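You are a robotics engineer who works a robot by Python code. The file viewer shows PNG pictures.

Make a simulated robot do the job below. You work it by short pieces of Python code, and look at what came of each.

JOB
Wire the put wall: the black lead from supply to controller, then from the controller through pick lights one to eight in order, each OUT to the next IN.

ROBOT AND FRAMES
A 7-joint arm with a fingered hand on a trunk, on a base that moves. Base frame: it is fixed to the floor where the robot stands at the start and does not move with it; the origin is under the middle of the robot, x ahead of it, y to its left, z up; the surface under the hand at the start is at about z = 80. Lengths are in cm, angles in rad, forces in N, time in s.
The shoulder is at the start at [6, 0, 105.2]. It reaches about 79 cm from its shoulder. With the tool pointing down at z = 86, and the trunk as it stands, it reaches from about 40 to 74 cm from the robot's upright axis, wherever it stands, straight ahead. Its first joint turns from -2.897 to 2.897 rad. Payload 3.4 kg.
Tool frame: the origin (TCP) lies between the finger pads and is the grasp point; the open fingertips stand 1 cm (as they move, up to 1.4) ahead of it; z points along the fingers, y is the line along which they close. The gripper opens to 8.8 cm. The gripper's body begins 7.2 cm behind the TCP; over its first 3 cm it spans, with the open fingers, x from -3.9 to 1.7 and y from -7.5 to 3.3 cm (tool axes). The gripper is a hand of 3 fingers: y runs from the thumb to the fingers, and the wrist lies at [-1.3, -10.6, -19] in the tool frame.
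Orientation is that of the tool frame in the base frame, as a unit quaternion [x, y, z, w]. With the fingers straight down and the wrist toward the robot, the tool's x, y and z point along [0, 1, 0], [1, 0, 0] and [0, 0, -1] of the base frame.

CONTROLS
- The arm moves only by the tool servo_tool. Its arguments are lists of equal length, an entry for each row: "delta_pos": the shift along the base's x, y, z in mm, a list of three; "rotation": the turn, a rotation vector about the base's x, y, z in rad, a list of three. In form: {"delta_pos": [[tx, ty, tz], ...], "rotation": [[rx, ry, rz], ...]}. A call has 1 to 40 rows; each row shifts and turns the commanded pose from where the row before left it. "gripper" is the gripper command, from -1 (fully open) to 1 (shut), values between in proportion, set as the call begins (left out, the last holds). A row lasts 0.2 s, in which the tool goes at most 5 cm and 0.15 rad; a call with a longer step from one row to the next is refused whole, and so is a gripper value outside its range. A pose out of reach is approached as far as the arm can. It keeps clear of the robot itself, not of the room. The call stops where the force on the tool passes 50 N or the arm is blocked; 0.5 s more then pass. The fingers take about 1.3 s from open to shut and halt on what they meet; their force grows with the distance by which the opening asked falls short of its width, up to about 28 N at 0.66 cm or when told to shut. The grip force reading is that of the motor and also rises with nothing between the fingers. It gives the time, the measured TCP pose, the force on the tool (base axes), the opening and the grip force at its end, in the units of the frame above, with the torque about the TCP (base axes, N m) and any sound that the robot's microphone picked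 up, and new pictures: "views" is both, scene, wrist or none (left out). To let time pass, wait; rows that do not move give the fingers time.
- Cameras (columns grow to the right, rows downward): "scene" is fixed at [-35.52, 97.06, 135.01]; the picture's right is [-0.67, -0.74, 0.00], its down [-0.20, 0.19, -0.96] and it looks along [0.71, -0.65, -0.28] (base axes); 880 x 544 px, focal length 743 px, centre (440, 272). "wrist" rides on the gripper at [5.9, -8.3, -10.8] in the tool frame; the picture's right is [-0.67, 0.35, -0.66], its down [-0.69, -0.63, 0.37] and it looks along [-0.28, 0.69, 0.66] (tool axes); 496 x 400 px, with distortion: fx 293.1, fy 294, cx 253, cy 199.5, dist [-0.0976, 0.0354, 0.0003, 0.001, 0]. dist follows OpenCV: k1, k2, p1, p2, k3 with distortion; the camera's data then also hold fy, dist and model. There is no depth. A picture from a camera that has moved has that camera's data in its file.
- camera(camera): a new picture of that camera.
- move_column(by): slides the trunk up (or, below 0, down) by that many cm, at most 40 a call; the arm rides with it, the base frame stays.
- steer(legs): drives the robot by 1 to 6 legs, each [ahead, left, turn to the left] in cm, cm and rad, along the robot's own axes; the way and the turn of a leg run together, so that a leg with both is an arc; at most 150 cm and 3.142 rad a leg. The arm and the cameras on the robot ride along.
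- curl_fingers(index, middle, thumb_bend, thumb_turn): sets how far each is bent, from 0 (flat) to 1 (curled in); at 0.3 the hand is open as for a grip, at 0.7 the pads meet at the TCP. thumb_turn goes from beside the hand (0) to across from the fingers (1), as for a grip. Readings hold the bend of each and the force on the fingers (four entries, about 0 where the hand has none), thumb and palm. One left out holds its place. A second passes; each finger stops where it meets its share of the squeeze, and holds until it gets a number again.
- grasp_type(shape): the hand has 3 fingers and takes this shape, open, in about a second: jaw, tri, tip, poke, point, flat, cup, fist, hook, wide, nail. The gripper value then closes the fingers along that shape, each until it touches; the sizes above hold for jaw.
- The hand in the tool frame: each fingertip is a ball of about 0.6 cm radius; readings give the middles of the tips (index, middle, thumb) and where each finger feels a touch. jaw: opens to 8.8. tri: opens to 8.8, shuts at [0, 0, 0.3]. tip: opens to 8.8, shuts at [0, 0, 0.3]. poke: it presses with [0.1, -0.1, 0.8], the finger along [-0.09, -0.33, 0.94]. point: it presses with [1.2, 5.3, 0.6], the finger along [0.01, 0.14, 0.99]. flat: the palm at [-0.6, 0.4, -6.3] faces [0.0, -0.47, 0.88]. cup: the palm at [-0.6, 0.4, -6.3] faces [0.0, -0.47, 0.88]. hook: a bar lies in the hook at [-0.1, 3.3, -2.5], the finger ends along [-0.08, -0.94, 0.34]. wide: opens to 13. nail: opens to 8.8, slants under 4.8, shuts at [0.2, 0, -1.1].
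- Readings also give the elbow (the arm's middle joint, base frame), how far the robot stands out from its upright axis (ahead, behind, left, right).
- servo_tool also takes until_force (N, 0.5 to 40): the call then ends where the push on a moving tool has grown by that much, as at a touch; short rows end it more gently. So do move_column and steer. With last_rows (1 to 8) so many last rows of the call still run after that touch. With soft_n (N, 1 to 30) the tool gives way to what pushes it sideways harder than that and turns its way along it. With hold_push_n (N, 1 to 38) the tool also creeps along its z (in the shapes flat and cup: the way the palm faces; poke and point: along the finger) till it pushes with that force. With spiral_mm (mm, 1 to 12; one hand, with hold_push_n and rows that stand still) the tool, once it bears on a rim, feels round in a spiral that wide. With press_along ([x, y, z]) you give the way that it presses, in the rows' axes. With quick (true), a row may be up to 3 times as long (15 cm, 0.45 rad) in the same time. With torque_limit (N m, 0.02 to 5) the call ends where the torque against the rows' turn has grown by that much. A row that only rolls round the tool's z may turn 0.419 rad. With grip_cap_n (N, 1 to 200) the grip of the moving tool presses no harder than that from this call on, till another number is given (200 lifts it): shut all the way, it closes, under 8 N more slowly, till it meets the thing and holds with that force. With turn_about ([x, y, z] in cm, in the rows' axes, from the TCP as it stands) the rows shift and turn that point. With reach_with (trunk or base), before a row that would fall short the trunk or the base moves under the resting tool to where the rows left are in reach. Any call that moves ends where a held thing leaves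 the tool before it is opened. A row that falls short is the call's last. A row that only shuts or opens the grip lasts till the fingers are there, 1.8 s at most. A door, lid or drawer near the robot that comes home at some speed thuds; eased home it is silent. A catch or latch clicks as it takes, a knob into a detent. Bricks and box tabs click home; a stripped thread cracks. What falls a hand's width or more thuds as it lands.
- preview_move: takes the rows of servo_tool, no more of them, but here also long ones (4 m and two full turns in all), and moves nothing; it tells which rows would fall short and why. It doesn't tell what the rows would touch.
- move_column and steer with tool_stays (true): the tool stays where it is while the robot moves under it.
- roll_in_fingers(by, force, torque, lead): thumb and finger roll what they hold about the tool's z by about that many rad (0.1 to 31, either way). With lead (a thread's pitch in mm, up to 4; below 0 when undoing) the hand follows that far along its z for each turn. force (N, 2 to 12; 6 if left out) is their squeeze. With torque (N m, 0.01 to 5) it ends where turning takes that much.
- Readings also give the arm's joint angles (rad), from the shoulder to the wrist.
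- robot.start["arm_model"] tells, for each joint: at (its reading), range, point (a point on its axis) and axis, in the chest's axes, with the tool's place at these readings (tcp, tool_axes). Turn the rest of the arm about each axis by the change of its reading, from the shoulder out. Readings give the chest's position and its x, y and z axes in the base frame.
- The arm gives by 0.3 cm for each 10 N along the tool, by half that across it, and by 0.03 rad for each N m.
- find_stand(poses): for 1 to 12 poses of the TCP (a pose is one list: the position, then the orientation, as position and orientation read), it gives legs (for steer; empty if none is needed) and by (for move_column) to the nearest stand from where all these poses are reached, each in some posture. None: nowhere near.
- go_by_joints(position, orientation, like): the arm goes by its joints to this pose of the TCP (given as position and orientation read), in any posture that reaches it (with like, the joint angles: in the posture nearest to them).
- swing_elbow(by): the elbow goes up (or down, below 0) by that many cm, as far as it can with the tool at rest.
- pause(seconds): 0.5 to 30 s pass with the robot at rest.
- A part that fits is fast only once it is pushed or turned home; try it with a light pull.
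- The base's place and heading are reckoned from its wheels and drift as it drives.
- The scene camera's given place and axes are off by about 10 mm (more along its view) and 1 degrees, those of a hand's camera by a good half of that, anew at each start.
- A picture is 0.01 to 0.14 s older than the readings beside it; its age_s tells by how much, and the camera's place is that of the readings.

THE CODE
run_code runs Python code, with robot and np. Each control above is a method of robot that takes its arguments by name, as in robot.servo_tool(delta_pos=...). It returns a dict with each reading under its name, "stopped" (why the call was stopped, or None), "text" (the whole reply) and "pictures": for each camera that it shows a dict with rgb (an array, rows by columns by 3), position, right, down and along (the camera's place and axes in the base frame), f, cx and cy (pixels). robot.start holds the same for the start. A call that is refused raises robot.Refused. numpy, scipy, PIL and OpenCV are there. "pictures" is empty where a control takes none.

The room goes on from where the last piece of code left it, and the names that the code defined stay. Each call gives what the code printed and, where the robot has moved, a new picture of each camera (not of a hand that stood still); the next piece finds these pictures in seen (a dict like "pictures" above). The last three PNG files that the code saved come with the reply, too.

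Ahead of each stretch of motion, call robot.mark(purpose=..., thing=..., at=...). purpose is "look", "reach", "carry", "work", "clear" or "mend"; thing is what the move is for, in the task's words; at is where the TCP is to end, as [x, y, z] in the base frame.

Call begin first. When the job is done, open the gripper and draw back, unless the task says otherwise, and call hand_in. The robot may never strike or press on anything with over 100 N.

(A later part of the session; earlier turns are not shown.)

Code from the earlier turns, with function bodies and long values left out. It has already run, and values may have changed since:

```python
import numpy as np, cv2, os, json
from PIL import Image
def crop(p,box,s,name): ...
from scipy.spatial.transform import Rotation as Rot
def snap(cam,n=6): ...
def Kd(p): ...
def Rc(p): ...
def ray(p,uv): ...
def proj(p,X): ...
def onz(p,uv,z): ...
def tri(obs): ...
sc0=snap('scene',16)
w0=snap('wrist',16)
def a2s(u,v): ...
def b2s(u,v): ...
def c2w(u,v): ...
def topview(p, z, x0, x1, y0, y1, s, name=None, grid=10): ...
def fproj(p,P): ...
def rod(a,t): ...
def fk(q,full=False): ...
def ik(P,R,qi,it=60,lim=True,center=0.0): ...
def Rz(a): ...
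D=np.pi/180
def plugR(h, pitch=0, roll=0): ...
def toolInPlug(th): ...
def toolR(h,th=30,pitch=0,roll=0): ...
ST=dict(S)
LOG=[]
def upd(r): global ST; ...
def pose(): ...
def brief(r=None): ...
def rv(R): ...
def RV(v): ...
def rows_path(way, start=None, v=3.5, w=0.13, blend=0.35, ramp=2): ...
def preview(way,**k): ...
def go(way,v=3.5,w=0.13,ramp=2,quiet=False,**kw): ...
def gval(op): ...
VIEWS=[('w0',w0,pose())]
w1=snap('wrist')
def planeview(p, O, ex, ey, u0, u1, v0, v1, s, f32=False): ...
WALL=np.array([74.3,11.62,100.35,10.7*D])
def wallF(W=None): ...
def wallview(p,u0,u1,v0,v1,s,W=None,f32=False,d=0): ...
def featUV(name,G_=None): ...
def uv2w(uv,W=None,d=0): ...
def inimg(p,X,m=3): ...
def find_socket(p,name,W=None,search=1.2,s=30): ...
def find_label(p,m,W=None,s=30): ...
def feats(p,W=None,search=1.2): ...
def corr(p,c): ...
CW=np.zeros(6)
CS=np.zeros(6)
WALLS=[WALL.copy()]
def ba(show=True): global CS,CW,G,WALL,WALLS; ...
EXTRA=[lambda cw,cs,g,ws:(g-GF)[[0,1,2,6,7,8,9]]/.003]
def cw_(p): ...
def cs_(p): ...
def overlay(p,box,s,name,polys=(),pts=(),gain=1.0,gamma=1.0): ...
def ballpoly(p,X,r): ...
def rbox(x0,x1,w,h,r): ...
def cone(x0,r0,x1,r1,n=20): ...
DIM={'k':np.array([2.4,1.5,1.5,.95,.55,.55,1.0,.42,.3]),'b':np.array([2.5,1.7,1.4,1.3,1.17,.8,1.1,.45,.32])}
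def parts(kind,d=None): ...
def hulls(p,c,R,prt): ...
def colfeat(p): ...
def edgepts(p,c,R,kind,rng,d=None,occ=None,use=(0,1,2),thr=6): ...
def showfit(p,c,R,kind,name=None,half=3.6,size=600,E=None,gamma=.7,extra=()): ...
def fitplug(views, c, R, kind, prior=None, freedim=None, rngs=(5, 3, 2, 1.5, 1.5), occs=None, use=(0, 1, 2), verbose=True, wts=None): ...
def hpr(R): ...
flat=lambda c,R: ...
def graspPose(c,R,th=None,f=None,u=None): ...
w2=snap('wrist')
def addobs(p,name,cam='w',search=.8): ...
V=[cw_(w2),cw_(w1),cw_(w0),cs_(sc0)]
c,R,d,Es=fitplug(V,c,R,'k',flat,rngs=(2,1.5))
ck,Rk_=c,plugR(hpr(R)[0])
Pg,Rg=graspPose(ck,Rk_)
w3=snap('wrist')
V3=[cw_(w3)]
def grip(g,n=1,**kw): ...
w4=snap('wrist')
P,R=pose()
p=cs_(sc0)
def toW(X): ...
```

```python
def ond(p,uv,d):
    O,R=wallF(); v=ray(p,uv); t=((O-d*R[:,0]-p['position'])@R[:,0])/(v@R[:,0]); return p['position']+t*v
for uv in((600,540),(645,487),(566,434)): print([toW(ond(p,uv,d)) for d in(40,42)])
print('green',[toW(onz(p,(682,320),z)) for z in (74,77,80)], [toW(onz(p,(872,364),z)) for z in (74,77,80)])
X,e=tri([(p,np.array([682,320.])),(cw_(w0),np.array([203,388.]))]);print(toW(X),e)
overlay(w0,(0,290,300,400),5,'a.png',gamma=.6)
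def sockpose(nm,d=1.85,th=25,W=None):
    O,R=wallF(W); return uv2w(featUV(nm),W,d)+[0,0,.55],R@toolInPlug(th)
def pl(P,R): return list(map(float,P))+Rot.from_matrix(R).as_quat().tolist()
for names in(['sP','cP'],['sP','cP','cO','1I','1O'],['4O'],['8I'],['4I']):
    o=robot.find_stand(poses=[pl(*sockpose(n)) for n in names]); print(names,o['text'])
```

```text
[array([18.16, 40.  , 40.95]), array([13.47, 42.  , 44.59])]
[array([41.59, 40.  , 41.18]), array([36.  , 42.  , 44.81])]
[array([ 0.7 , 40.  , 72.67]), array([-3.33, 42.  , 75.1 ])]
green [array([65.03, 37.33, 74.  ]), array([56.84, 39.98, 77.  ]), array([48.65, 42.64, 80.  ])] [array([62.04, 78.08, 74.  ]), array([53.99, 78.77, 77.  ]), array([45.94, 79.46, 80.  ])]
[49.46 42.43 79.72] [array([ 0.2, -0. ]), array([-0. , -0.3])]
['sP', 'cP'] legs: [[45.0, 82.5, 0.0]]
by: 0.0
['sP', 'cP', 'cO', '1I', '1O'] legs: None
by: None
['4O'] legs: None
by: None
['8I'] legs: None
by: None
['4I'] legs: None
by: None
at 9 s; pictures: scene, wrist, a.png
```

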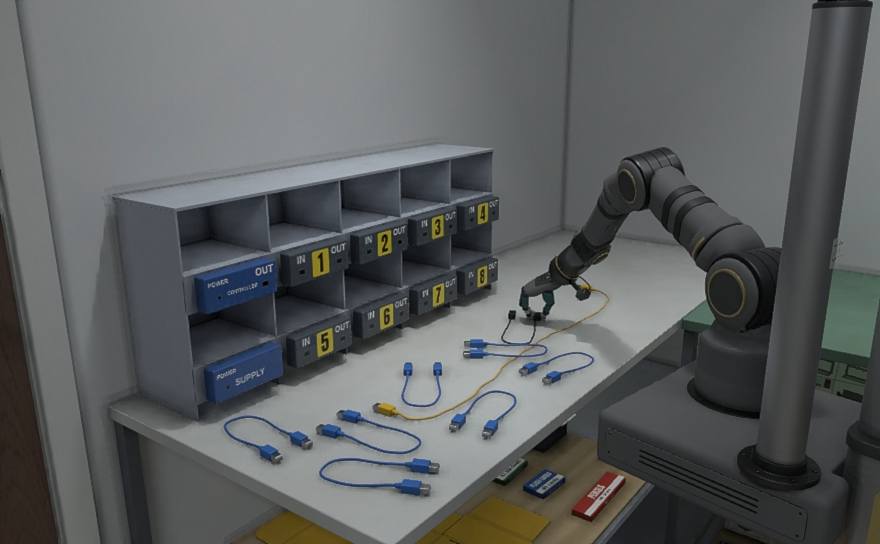

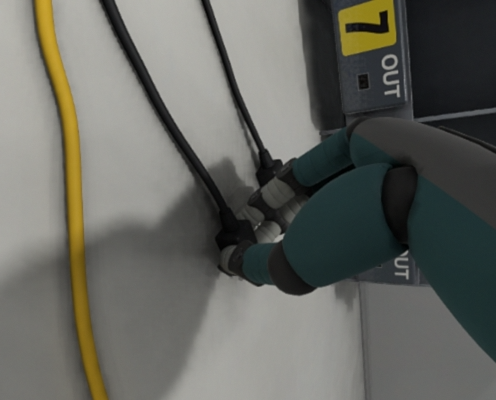

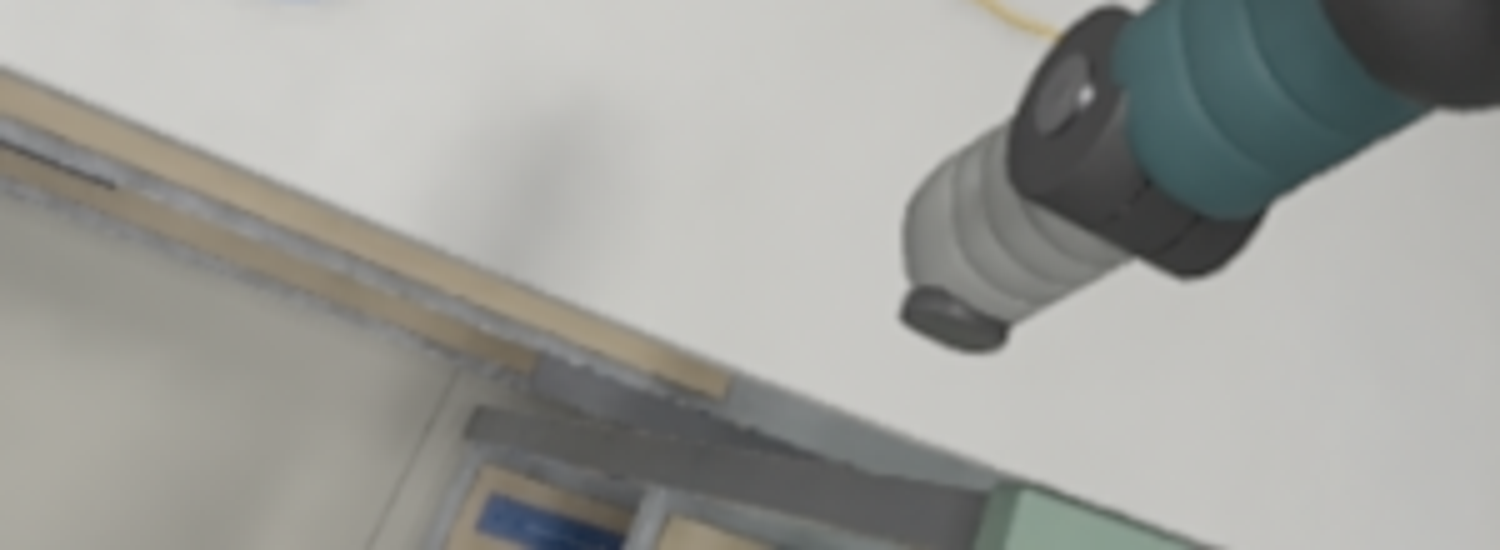

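```python
pw=cw_(w0)
for nm,uv in(('wood',(2,313)),('wood',(140,369)),('frame',(2,318.5)),('low',(2,329)),('low',(100,368)),('leg',(94,376))):
    print(nm,[toW(onz(pw,uv,z)) for z in (0,12,42)])
for uv in((594,543),(645,483)): print([toW(onz(p,uv,z)) for z in(40,42,44)])
def fromW(u,d,z): 
    O,R=wallF(); X=O-u*R[:,1]-d*R[:,0]; X[2]=z; return X
P,R=pose()
robot.mark(purpose='carry',thing='black lead, first plug to the supply',at=sockpose('sP')[0].tolist())
way=[(P+[0,0,6],R),(P+[-3,5,22],Rz(25*D)@R),(np.array([54,-8,117.]),toolR(0,25))]
preview(way)
go(way,v=3.2,grip_cap_n=20)
w5=snap('wrist'); s5=snap('scene')
overlay(s5,(380,100,680,400),4,'a.png',gamma=.8)
```

```text
wood [array([11.45, 36.01,  0.  ]), array([11.55, 37.07, 12.  ]), array([11.8 , 39.71, 42.  ])]
wood [array([67.9 , 36.33,  0.  ]), array([63.04, 37.36, 12.  ]), array([50.88, 39.94, 42.  ])]
frame [array([12.52, 37.53,  0.  ]), array([12.53, 38.45, 12.  ]), array([12.54, 40.76, 42.  ])]
low [array([14.54, 40.37,  0.  ]), array([14.37, 41.05, 12.  ]), array([13.94, 42.73, 42.  ])]
low [array([52.01, 40.99,  0.  ]), array([48.54, 41.61, 12.  ]), array([39.88, 43.16, 42.  ])]
leg [array([51.23, 44.15,  0.  ]), array([47.84, 44.5 , 12.  ]), array([39.34, 45.35, 42.  ])]
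[array([17.77, 38.92, 40.  ]), array([15.22, 40.03, 42.  ]), array([12.68, 41.14, 44.  ])]
[array([45. , 38.7, 40. ]), array([41.88, 39.82, 42.  ]), array([38.77, 40.94, 44.  ])]
14 rows; every row is in reach
fingertips at the last pose, as now bent (base frame): [[53.8, -6.8, 116.5], [55.0, -7.0, 117.0], [54.1, -9.1, 116.7]]
t 12.2 pos [54.01, -7.83, 116.98] F [-1.0, -0.1, 0.4] M [0.01, -0.03, -0.06] open 0.68 grip 20.4 stopped None
   q [0.255, 0.473, -0.284, 0.972, 0.899, 1.653, -2.112] tips [[0.64, 1.02, 0.29], [-0.88, 0.96, 0.36], [0.17, -1.33, 0.35]] ff [12.7, 7.8, 0.1, 0.0, 20.7, 0.0]
    {'touch': [[0.75, 0.69, 0.31], [-0.98, 0.55, 0.42], [0.1, -0.89, 0.29]], "joints allow a turn about the tool's z of": [1.571, -0.349]}
   err [ 0.01  0.17 -0.02] [ 0.24 -0.18 -0.53]
at 13 s; pictures: scene, wrist, a.png
```

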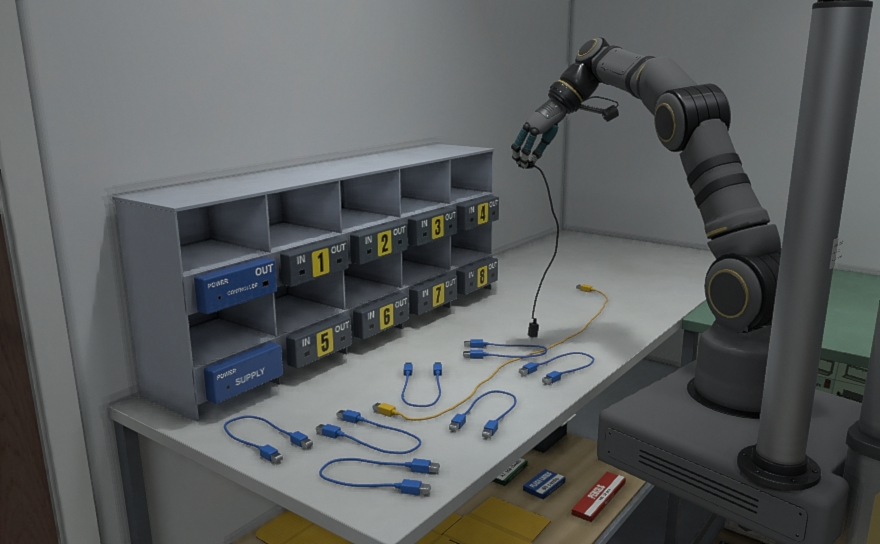

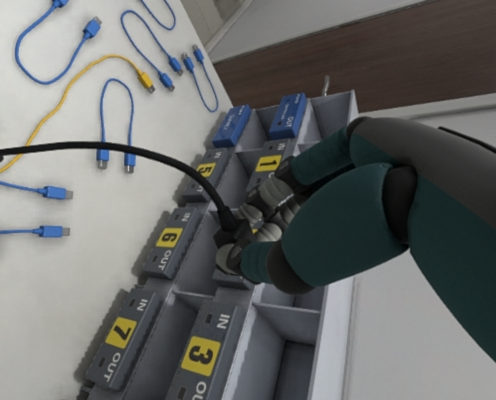

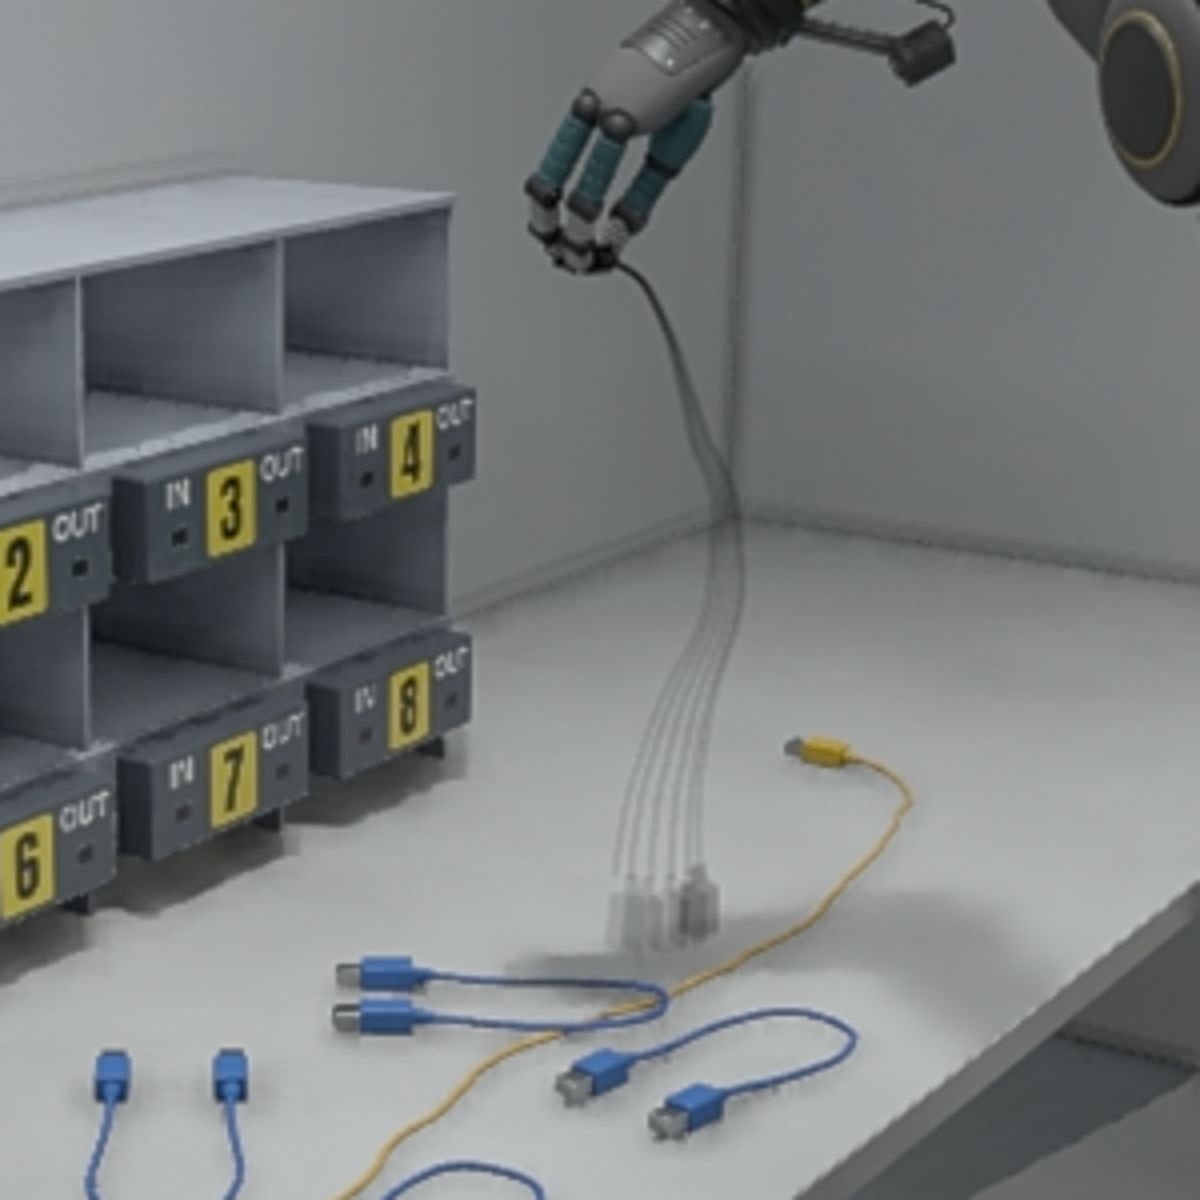

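```python
w5=snap('wrist',10); s5=snap('scene',10); VIEWS.append(('w5',w5,pose()))
addobs(w5,'w5'); ba()
P,R=pose(); R0=R@toolInPlug(25).T; c0=P+R0[:,0]*.5-R0[:,2]*.55-R0[:,1]*.15
a=showfit(cw_(w5),c0,R0,'k',size=750,gamma=.5,half=2.6); b=showfit(cs_(s5),c0,R0,'k',size=750,gamma=.6,half=4)
Image.fromarray(np.concatenate([a,b],1)).save('a.png')
```

```text
w5 ['cO', '1I', '1O', '3I', '5I', '6I', '6O', '7I', '7O', '1tl', '1tr', '1bl', '1br', '3tl', '3tr', '3bl', '3br', '5tl', '5bl', '6tl', '6tr', '6bl', '6br', '7tl', '7tr', '7bl', '7br']
CW [-0.11  0.88  0.43] [-0.06  0.4  -0.23] sd [0.17 0.07 0.14] [0.16 0.05 0.09]
CS [ 0.71 -0.81 -0.25] [-0.38  0.29  0.47]
G [ 17.    15.     4.5    1.99   2.97  -1.58   0.   -38.5   -0.   -29.5 ] sd [0.   0.   0.   0.01 0.01 0.01 0.   0.   0.   0.  ]
WALL [ 73.58  10.38 100.17] 10.371073299015032 sd [0.08 0.09 0.2 ] 0.16411422843742945
  sc0 51 rms 0.12 mean [ 0. -0.] []
  w0 38 rms 0.18 mean [0.2  0.09] []
  w1 12 rms 0.45 mean [-0.47 -0.42] []
  w2 5 rms 0.51 mean [0.29 0.65] []
  w5 27 rms 0.25 mean [0.23 0.21] []
at 18 s; pictures: a.png
```

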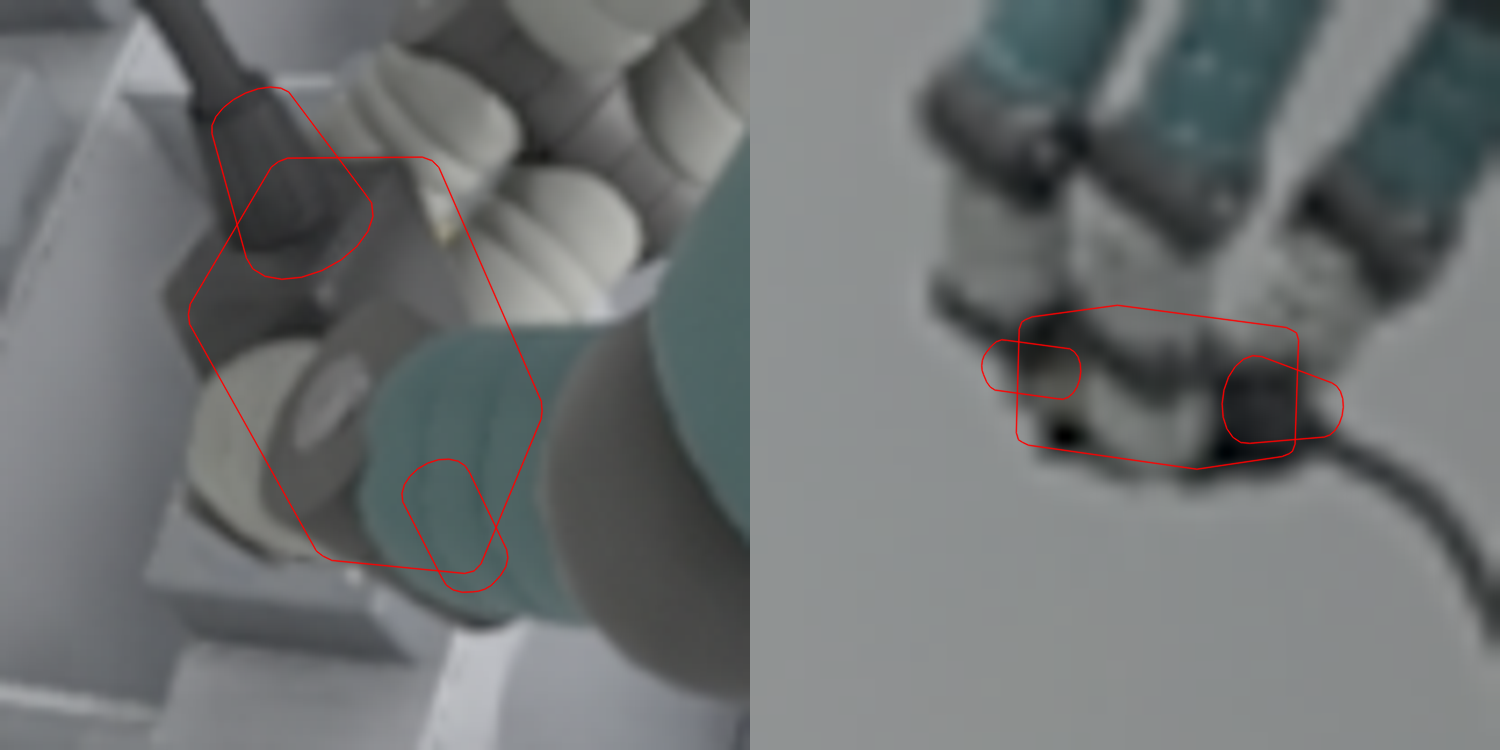

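```python
def stretch(p,box,s,lo,hi,gamma=1.0):
    src=p['f32'][box[1]:box[3],box[0]:box[2]]
    src=cv2.resize(src,None,fx=s,fy=s,interpolation=cv2.INTER_CUBIC)
    return (255*np.clip((src-lo)/(hi-lo),0,1)**gamma).astype(np.uint8)
box=(205,190,275,290)
a=stretch(w4,box,10,5,70);b=stretch(w5,box,10,5,70)
Image.fromarray(np.concatenate([a,b],1)).save('a.png')
```

```text
at 18 s; pictures: a.png
```

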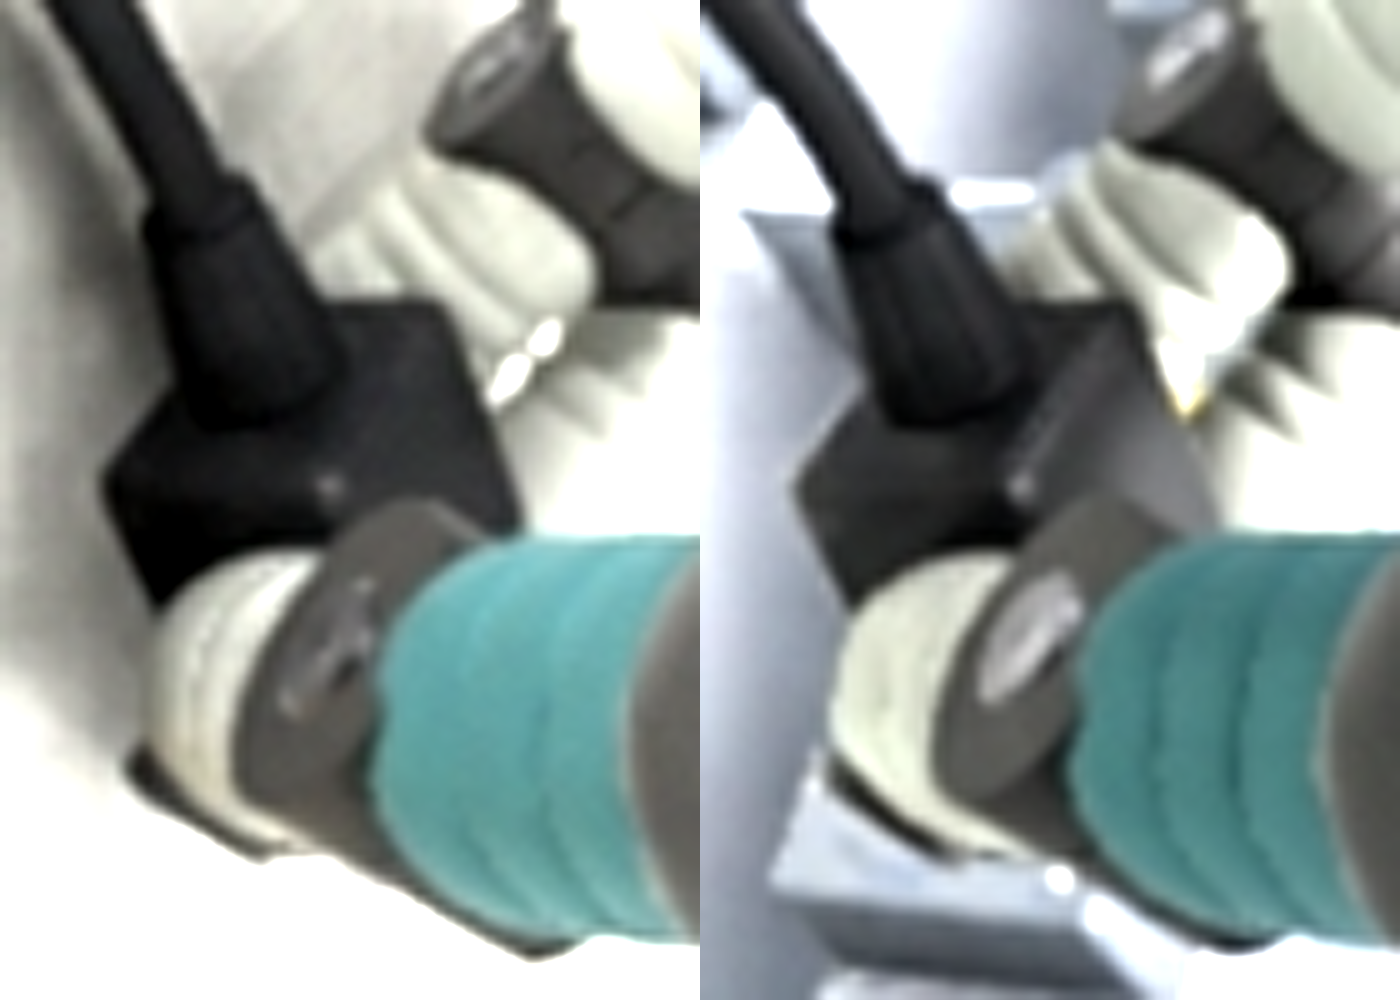

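```python
def maskpoly(poly):
    m=np.zeros((400,496),np.uint8); cv2.fillPoly(m,[np.round(poly).astype(np.int32)],1); return m.astype(bool)
OCC=maskpoly([(217,249),(226,242),(240,240),(247,237),(256,240),(300,240),(300,300),(210,300)])
# refine dims on the clean view
V=[cw_(w2),cw_(w1)]
c,R,d,Es=fitplug(V,ck,Rk_,'k',flat,freedim=[0,1,2,7,8],rngs=(3,2,1.5,1.5))
ck,Rk_=c,plugR(hpr(R)[0]); DIM['k'][[0,1,2,7,8]]=d[[0,1,2,7,8]]
ims=[showfit(V[0],c,R,'k',size=500,gamma=.5,half=2.6)]
c4,R4,_,E4=fitplug([cw_(w4)],ck,Rk_,'k',lambda c,R:np.r_[R[2,:2]/.03,(c[2]-ck[2])/.05],occs=[OCC],use=(0,2))
print('moved',Rk_.T@(c4-ck),hpr(Rk_.T@R4))
ims.append(showfit(cw_(w4),c4,R4,'k',size=500,gamma=.5,half=2.6,E=E4[0]))
L4=LOG[3]; P4,RT4=np.array(L4['position']),Rot.from_quat(L4['orientation']).as_matrix()
ct,Rt=RT4.T@(c4-P4),RT4.T@R4; print('in tool',ct,hpr(toolInPlug(25)@Rt))
P,R=pose()
c5,R5,_,E5=fitplug([cw_(w5)],P+R@ct,R@Rt,'k',lambda c,Q:np.r_[rv(Q@(R@Rt).T)/.04,(c-P-R@ct)/.07],occs=[OCC],use=(0,2),rngs=(2,1.5,1.5))
ims.append(showfit(cw_(w5),c5,R5,'k',size=500,gamma=.5,half=2.6,E=E5[0]))
ct,Rt=R.T@(c5-P),R.T@R5; print('in tool',ct,hpr(toolInPlug(25)@Rt),'tip',toolInPlug(25)@(ct+Rt[:,0]*2.3))
Image.fromarray(np.concatenate(ims,1)).save('a.png')
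```

```text
plug [ 62.69 -22.62  80.38] h,p,r [-54.6   -0.05   0.01] n [94, 62] med [np.float64(0.08), np.float64(0.13)] sd [0.02 0.01 0.02] [0.5  0.47 0.34] ('dims', array([2.57, 1.57, 1.35, 1.  , 0.53, 0.53, 1.  , 0.44, 0.29]))
plug [ 62.61 -22.79  80.42] h,p,r [-60.45  -0.45   0.47] n [56] med [np.float64(0.08)] sd [0.05 0.01 0.04] [1.   1.2  1.32] 
moved [ 0.09 -0.15  0.04] [-5.85 -0.45  0.47]
in tool [-0.33  0.13  1.11] [-6.37 -0.65  0.54]
plug [ 54.72  -7.8  116.03] h,p,r [-6.78 -1.96  0.21] n [53] med [np.float64(0.12)] sd [0.03 0.04 0.03] [1.09 1.18 1.24] 
in tool [-0.23  0.03  1.16] [-6.23 -1.8  -0.05] tip [ 2.99 -0.22 -0.88]
at 18 s; pictures: a.png
```

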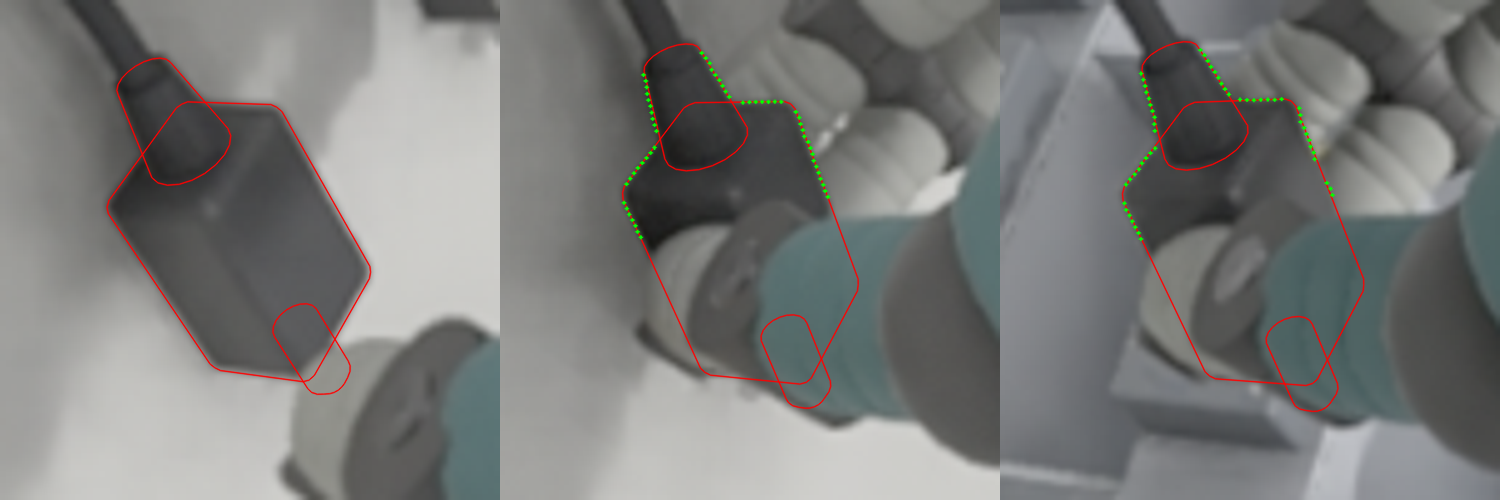

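```python
LM=[]
def lm_add(views,c,R,kind,z):
    ob=[]
    for raw in views:
        c1,_,_,_=fitplug([cw_(raw)],c,R,kind,lambda cc,Q:np.r_[rv(Q@R.T)/.01,(cc-c)/.2],rngs=(2,1.5),verbose=False)
        ob.append((raw,proj(cw_(raw),c1)))
    LM.append((ob,z))
lm_add([w1,w2],ck,Rk_,'k',80.73)
def lmres(cw,cs,g,ws):
    r=[]
    for ob,z in LM:
        X,_=tri([(corr(p,cw),uv) for p,uv in ob]); r.append((X[2]-z)/.05)
    return np.array(r)
EXTRA.append(lmres)
CWold=CW.copy(); ba(); print(lmres(CW,0,0,0)*.05)
def recam(c,R,raw,old):
    a=corr(raw,old);b=cw_(raw); T=Rc(b)@Rc(a).T
    return b['position']+T@(c-a['position']),T@R
c5,R5=recam(c5,R5,w5,CWold); P,R=pose(); HELD=(R.T@(c5-P),R.T@R5); print(HELD[0])
def base(): return np.array(ST['robot x, y, heading'],float)
def drive_to(u,d,dh=0,**kw):
    b=base(); X=fromW(u,d,0); h=WALL[3]+dh*D; dth=h-b[2]
    v=Rz(-b[2])@np.r_[X[:2]-b[:2],0]
    # arc: displacement = sinc * Rz(dth/2) @ leg
    k=np.sinc(dth/2/np.pi); leg=(Rz(-dth/2)@v)/k
    print('leg',leg[:2],dth)
    o=upd(robot.steer(legs=[[float(leg[0]),float(leg[1]),float(dth)]],**kw)); brief(o); print(o['robot x, y, heading'],toW(np.r_[base()[:2],0]),o['stands out']); 
    WALLS.append(WALL.copy()); globals()['WALL']=WALLS[-1]
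    return o
drive_to(-19,68.5)
w6=snap('wrist',4)
```

```text
CW [0.12 0.89 0.25] [-0.01  0.37 -0.25] sd [0.07 0.07 0.06] [0.15 0.05 0.08]
CS [ 0.88 -1.06 -0.34] [-0.38  0.25  0.46]
G [ 17.    15.     4.5    1.99   2.97  -1.58   0.   -38.5   -0.   -29.5 ] sd [0.   0.   0.   0.01 0.01 0.01 0.   0.   0.   0.  ]
WALL [ 73.51  10.35 100.45] 10.41531116656583 sd [0.07 0.08 0.09] 0.15478846171277702
  sc0 51 rms 0.12 mean [ 0. -0.] []
  w0 38 rms 0.15 mean [ 0.16 -0.  ] []
  w1 12 rms 0.24 mean [-0.3  -0.04] []
  w2 5 rms 0.73 mean [0.36 0.95] []
  w5 27 rms 0.24 mean [0.29 0.05] []
[-0.02]
[-0.33 -0.02  0.91]
leg [ 4.05 16.19] 0.18178147247630527
t 19.1 pos [57.27, 18.3, 116.84] F [0.0, 0.2, -0.1] M [0.04, -0.04, 0.03] open 0.68 grip 19.7 stopped None
   q [0.257, 0.478, -0.284, 0.963, 0.897, 1.658, -2.11] tips [[0.55, 1.08, 0.29], [-0.81, 0.98, 0.43], [0.13, -1.26, 0.32]] ff [12.0, 8.6, 0.0, 0.1, 20.7, 0.1]
    {'touch': [[0.52, 0.77, 0.28], [-0.83, 0.7, 0.4], [0.04, -0.88, 0.29]]}
[2.66, 16.43, 0.187] [-18.79  68.59   0.  ] [55.8, 27.8, 26.9, 27.6]
at 19 s; pictures: scene, wrist
```

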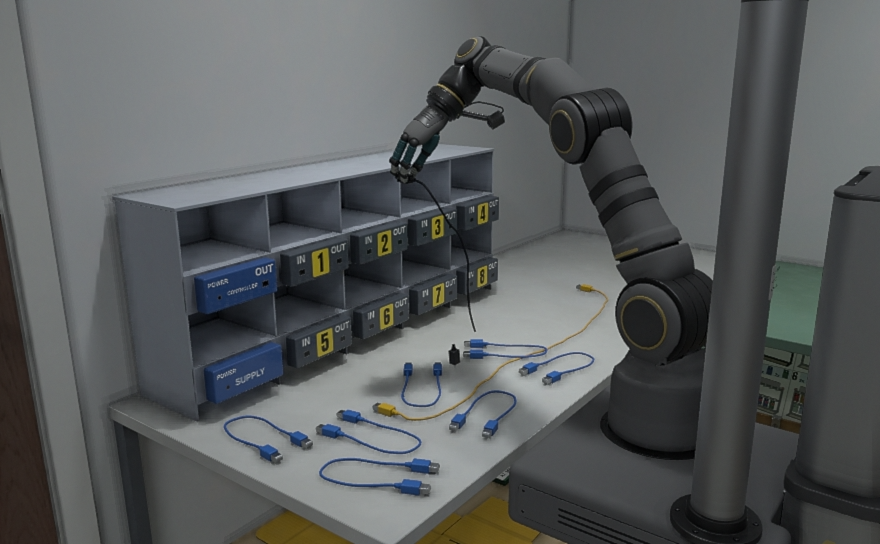

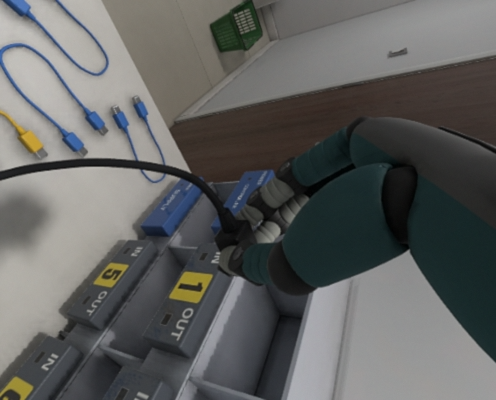

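```python
robot.pause(seconds=1.0) if False else None
s6=snap('scene',1); w6=snap('wrist',6)
addobs(w6,'w6',search=1.3); ba()
overlay(s6,(370,140,530,390),5,'a.png',gamma=.8)
print(toW(pose()[0]))
def wtop(p,u0,u1,d0,d1,s,name,z=80.7):
    O,R=wallF(); O=np.r_[O[:2],z]
    im=planeview(p,O,-R[:,1],R[:,0],u0,u1,-d1,-d0,s); ov=im.copy()
    for u in range(int(np.ceil(u0/5)*5),u1,5):
        c=int((u-u0)*s); cv2.line(ov,(c,0),(c,im.shape[0]),(255,0,0),1)
        for k in(im,ov):cv2.putText(k,str(u),(c+2,12),0,.45,(255,255,0),1)
    for d in range(int(np.ceil(d0/5)*5),d1,5):
        r=int((d-d0)*s); cv2.line(ov,(0,r),(im.shape[1],r),(255,0,0),1)
        for k in(im,ov):cv2.putText(k,str(d),(2,r-2),0,.45,(255,255,0),1)
    im=cv2.addWeighted(im,.75,ov,.25,0)
    if name: Image.fromarray(im).save(name)
    return im
wtop(cs_(sc0),-52,62,-3,45,13,'b.png')
```

```text
w6 ['1I', '1O', '5I', '5O', '6I', '1tl', '1tr', '1bl', '1br', '5tl', '5tr', '5bl', '5br']
CW [0.12 0.89 0.26] [-0.02  0.36 -0.25] sd [0.07 0.07 0.06] [0.15 0.05 0.08]
CS [ 0.86 -1.04 -0.33] [-0.38  0.26  0.46]
G [ 17.    15.     4.5    1.98   2.97  -1.58   0.   -38.5   -0.   -29.5 ] sd [0.   0.   0.   0.01 0.01 0.01 0.   0.   0.   0.  ]
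WALL [ 73.68  10.42 100.42] 10.737003909967965 sd [0.08 0.09 0.08] 0.24582523010747803
  sc0 51 rms 0.12 mean [ 0. -0.] []
  w0 38 rms 0.14 mean [ 0.15 -0.01] []
  w1 12 rms 0.29 mean [-0.39 -0.04] []
  w2 5 rms 0.72 mean [0.27 0.97] []
  w5 27 rms 0.22 mean [0.25 0.06] []
  w6 13 rms 0.15 mean [ 0.12 -0.04] []
[-10.8   14.66 116.84]
at 23 s; pictures: a.png, b.png
```

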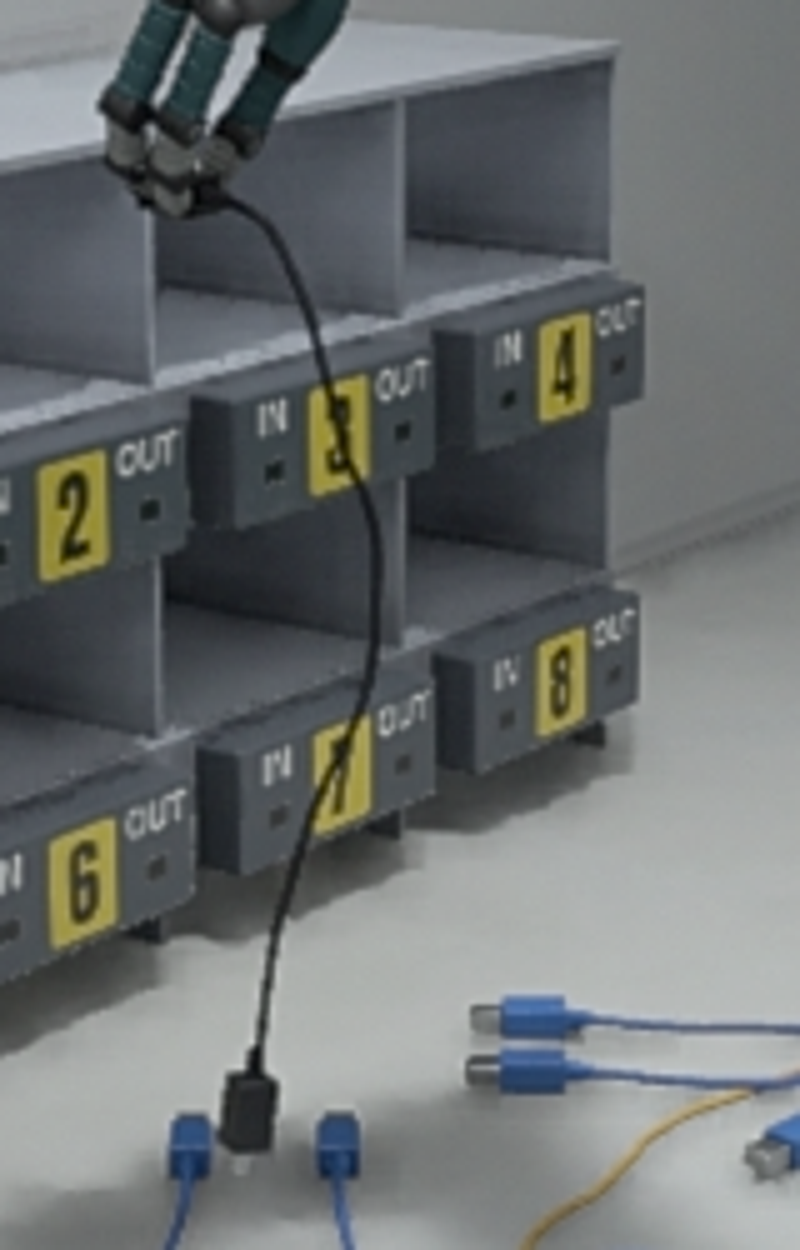

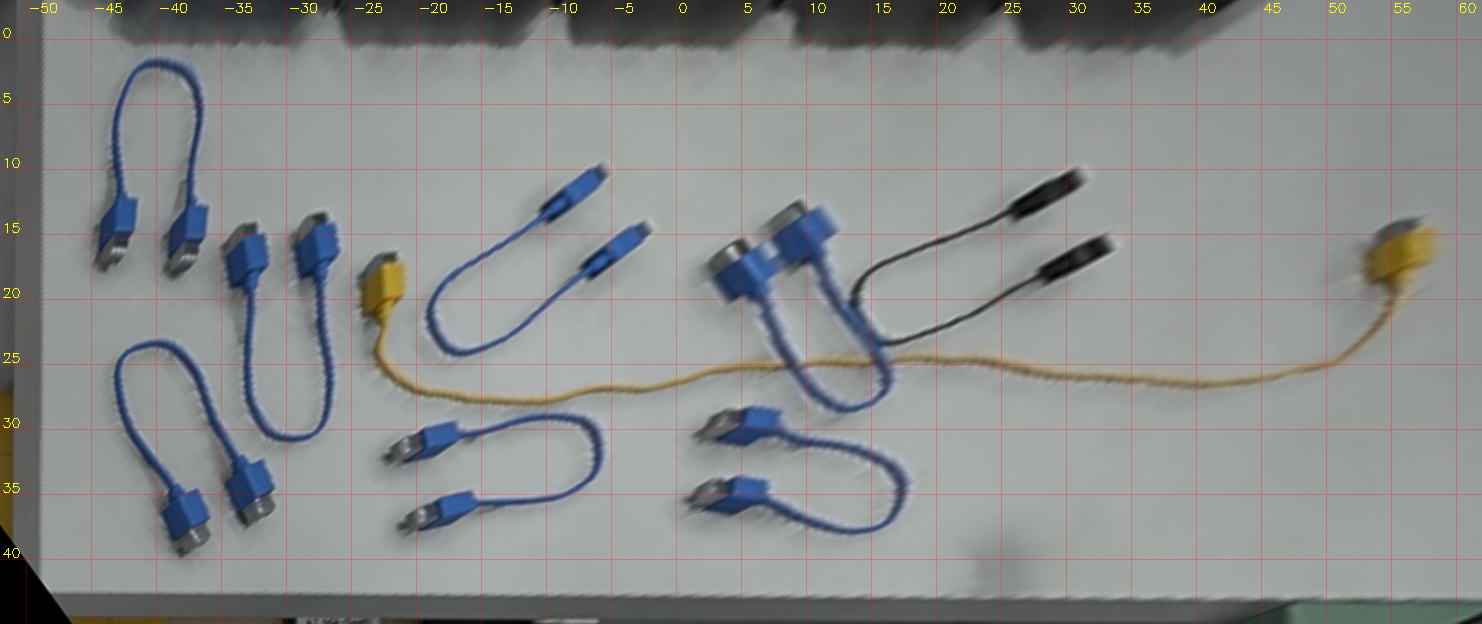

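```python
def cs_(p):
    q=dict(p)
    for k in('position','right','down','along'): q[k]=sc0[k]
    q=corr(q,CS); T=Rz(WALL[3]-WALLS[0][3])
    q['position']=WALL[:3]+T@(q['position']-WALLS[0][:3])
    for k in('right','down','along'): q[k]=T@q[k]
    return q
p=cs_(s6)
for d in(14,16,18,20): print(toW(ond(p,(418,373),d)),toW(ond(p,(445,258),d+5)))
def tip_len(kind): d=DIM['k' if kind=='k' else 'b']; return d[0]/2+d[3]
def tool_for(c,Rp,held=None):
    ct,Rt=held or HELD; R=Rp@Rt.T; return c-R@ct,R
def at_socket(nm,kind,gap,W=None,off=(0,0),Rrel=None):
    # tool pose with plug tip 'gap' in front of the face
    O,R=wallF(W); Rp=R if Rrel is None else R@Rrel
    tip=uv2w(featUV(nm)+off,W,gap); return tool_for(tip-Rp[:,0]*tip_len(kind),Rp)
Pf,Rf=at_socket('sP','k',2.5); print(toW(Pf))
P,R=pose()
way=[(fromW(-13,5.5,114.5),Rf),(fromW(-15,6,111),Rf),(fromW(-24,6.5,104),Rf),(fromW(-34,6,93),Rf),(Pf,Rf)]
preview(way+[at_socket('sP','k',-1.2)],v=2.2)
print(ik(Rz(-base()[2])@(at_socket('sP','k',-1.2)[0]-ST['chest position']),Rz(-base()[2])@Rf,ST['joint angles']))
```

```text
[-7.62 14.   80.3 ] [ -5.94  19.   102.41]
[-10.09  16.    81.72] [ -8.63  21.   103.33]
[-12.57  18.    83.15] [-11.32  23.   104.25]
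[-15.04  20.    84.57] [-14.01  25.   105.17]
[-38.44   5.44  86.12]
26 rows; would fall short: row 4, 5 (row 4: the arm is stretched; short by 1.3 cm and 0.017 rad; another posture of the arm reaches the last pose; with reach_with the robot looks for a place from which the rows are in reach)
fingertips at the last pose, as now bent (base frame): [[64.1, 48.8, 85.7], [65.3, 49.1, 86.1], [65.1, 46.7, 85.8]]
(array([-0.19,  1.23, -0.11,  0.66,  0.91,  1.01, -2.06]), np.float64(9.731416138511635e-09))
at 25 s; pictures: scene, wrist
```

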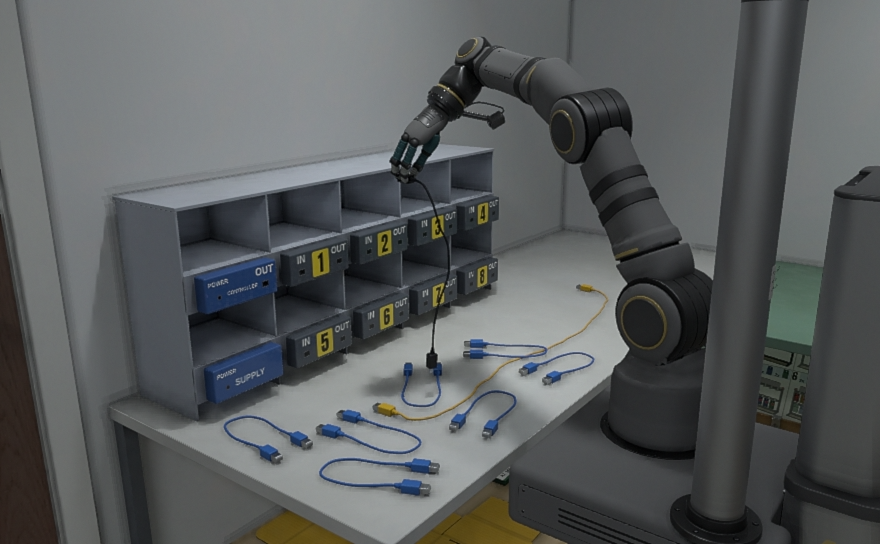

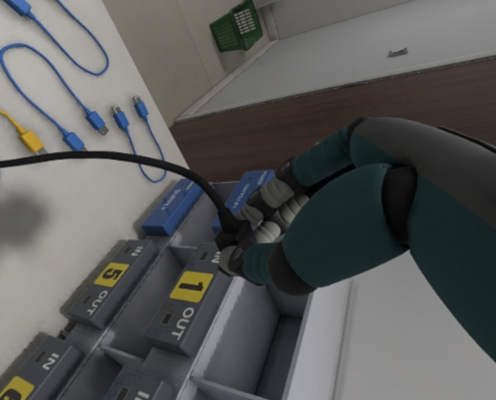

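```python
o=upd(robot.move_column(by=5)); brief(o)
Pf,Rf=at_socket('sP','k',2.2)
way=[(fromW(-14,5.0,115.5),Rf),(fromW(-15.5,5.5,112),Rf),(fromW(-24,6.5,105),Rf),(fromW(-34,6,93),Rf),(Pf,Rf)]
o=preview(way,v=2.2)
if 'every row' in o['text']:
    go(way,v=2.2)
    w7=snap('wrist'); s7=snap('scene')
    overlay(s7,(190,310,450,470),5.5,'a.png',gamma=.7)
```

```text
t 26.4 pos [57.29, 18.44, 121.79] F [-1.1, 0.2, -0.4] M [0.02, -0.01, 0.02] open 0.68 grip 19.9 stopped None
   q [0.257, 0.482, -0.286, 0.955, 0.899, 1.663, -2.105] tips [[0.55, 1.08, 0.29], [-0.81, 0.98, 0.43], [0.13, -1.26, 0.32]] ff [12.0, 8.7, 0.1, 0.0, 20.6, 0.1]
    {'touch': [[0.52, 0.73, 0.33], [-0.84, 0.57, 0.4], [0.11, -0.9, 0.37]]}
26 rows; would fall short: row 6 (row 6: the arm is stretched; short by 2.1 cm and 0.017 rad; another posture of the arm reaches the last pose; with reach_with the robot looks for a place from which the rows are in reach)
fingertips at the last pose, as now bent (base frame): [[60.7, 48.1, 85.8], [61.9, 48.3, 86.2], [61.7, 46.0, 85.9]]
at 26 s; pictures: scene, wrist
```

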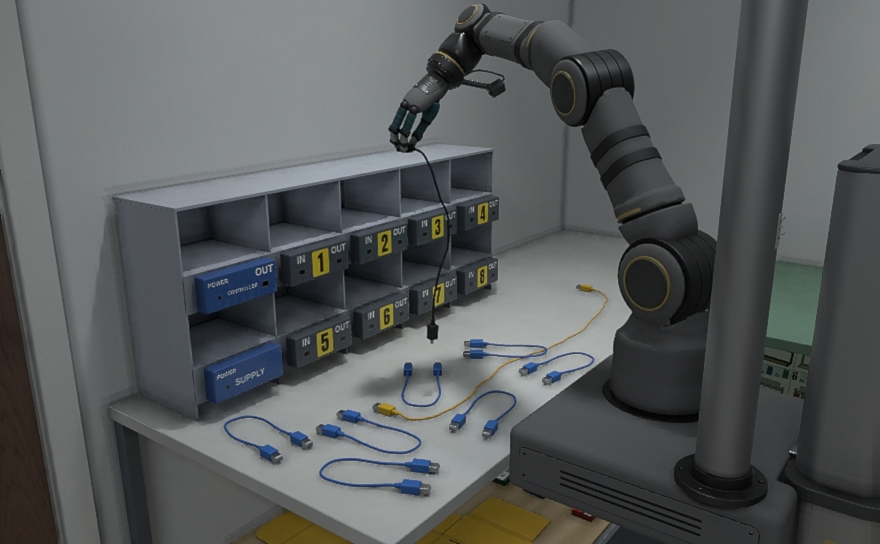

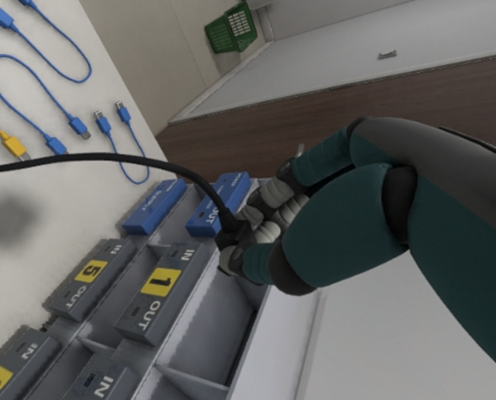

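```python
def lean(R,deg,yaw=0):  # nose up by deg about wall's left axis, then yaw
    return Rz(yaw*D)@RV(-wallF()[1][:,1]*deg*D)@R
way=[(fromW(-14,5.5,115.5),lean(Rf,15,-8)),(fromW(-15.5,5.8,112),lean(Rf,14,-8)),(fromW(-24,6.5,105),lean(Rf,8,-4)),(fromW(-34,6,93),Rf),(Pf,Rf)]
o=preview(way,v=2.2)
if 'every row' in o['text']:
    go(way,v=2.2)
    w7=snap('wrist'); s7=snap('scene')
    overlay(s7,(190,310,450,470),5.5,'a.png',gamma=.7)
```

```text
25 rows; every row is in reach
fingertips at the last pose, as now bent (base frame): [[60.7, 48.0, 85.7], [61.9, 48.3, 86.2], [61.7, 46.0, 85.9]]
t 32.2 pos [61.5, 47.03, 86.0] F [-0.3, 0.1, -0.1] M [0.0, 0.03, -0.04] open 0.69 grip 20.2 stopped None
   q [-0.175, 1.129, -0.038, 1.023, 0.99, 0.824, -2.295] tips [[0.55, 1.08, 0.29], [-0.81, 0.98, 0.43], [0.13, -1.26, 0.32]] ff [12.0, 8.7, 0.1, 0.1, 20.7, 0.1]
    {'touch': [[0.54, 0.81, 0.37], [-0.86, 0.69, 0.4], [-0.04, -0.86, 0.4]], "joints allow a turn about the tool's z of": [0.698, -0.349]}
   err [ 0.03 -0.2  -0.12] [-0.05 -0.24 -0.1 ]
at 32 s; pictures: scene, wrist, a.png
```

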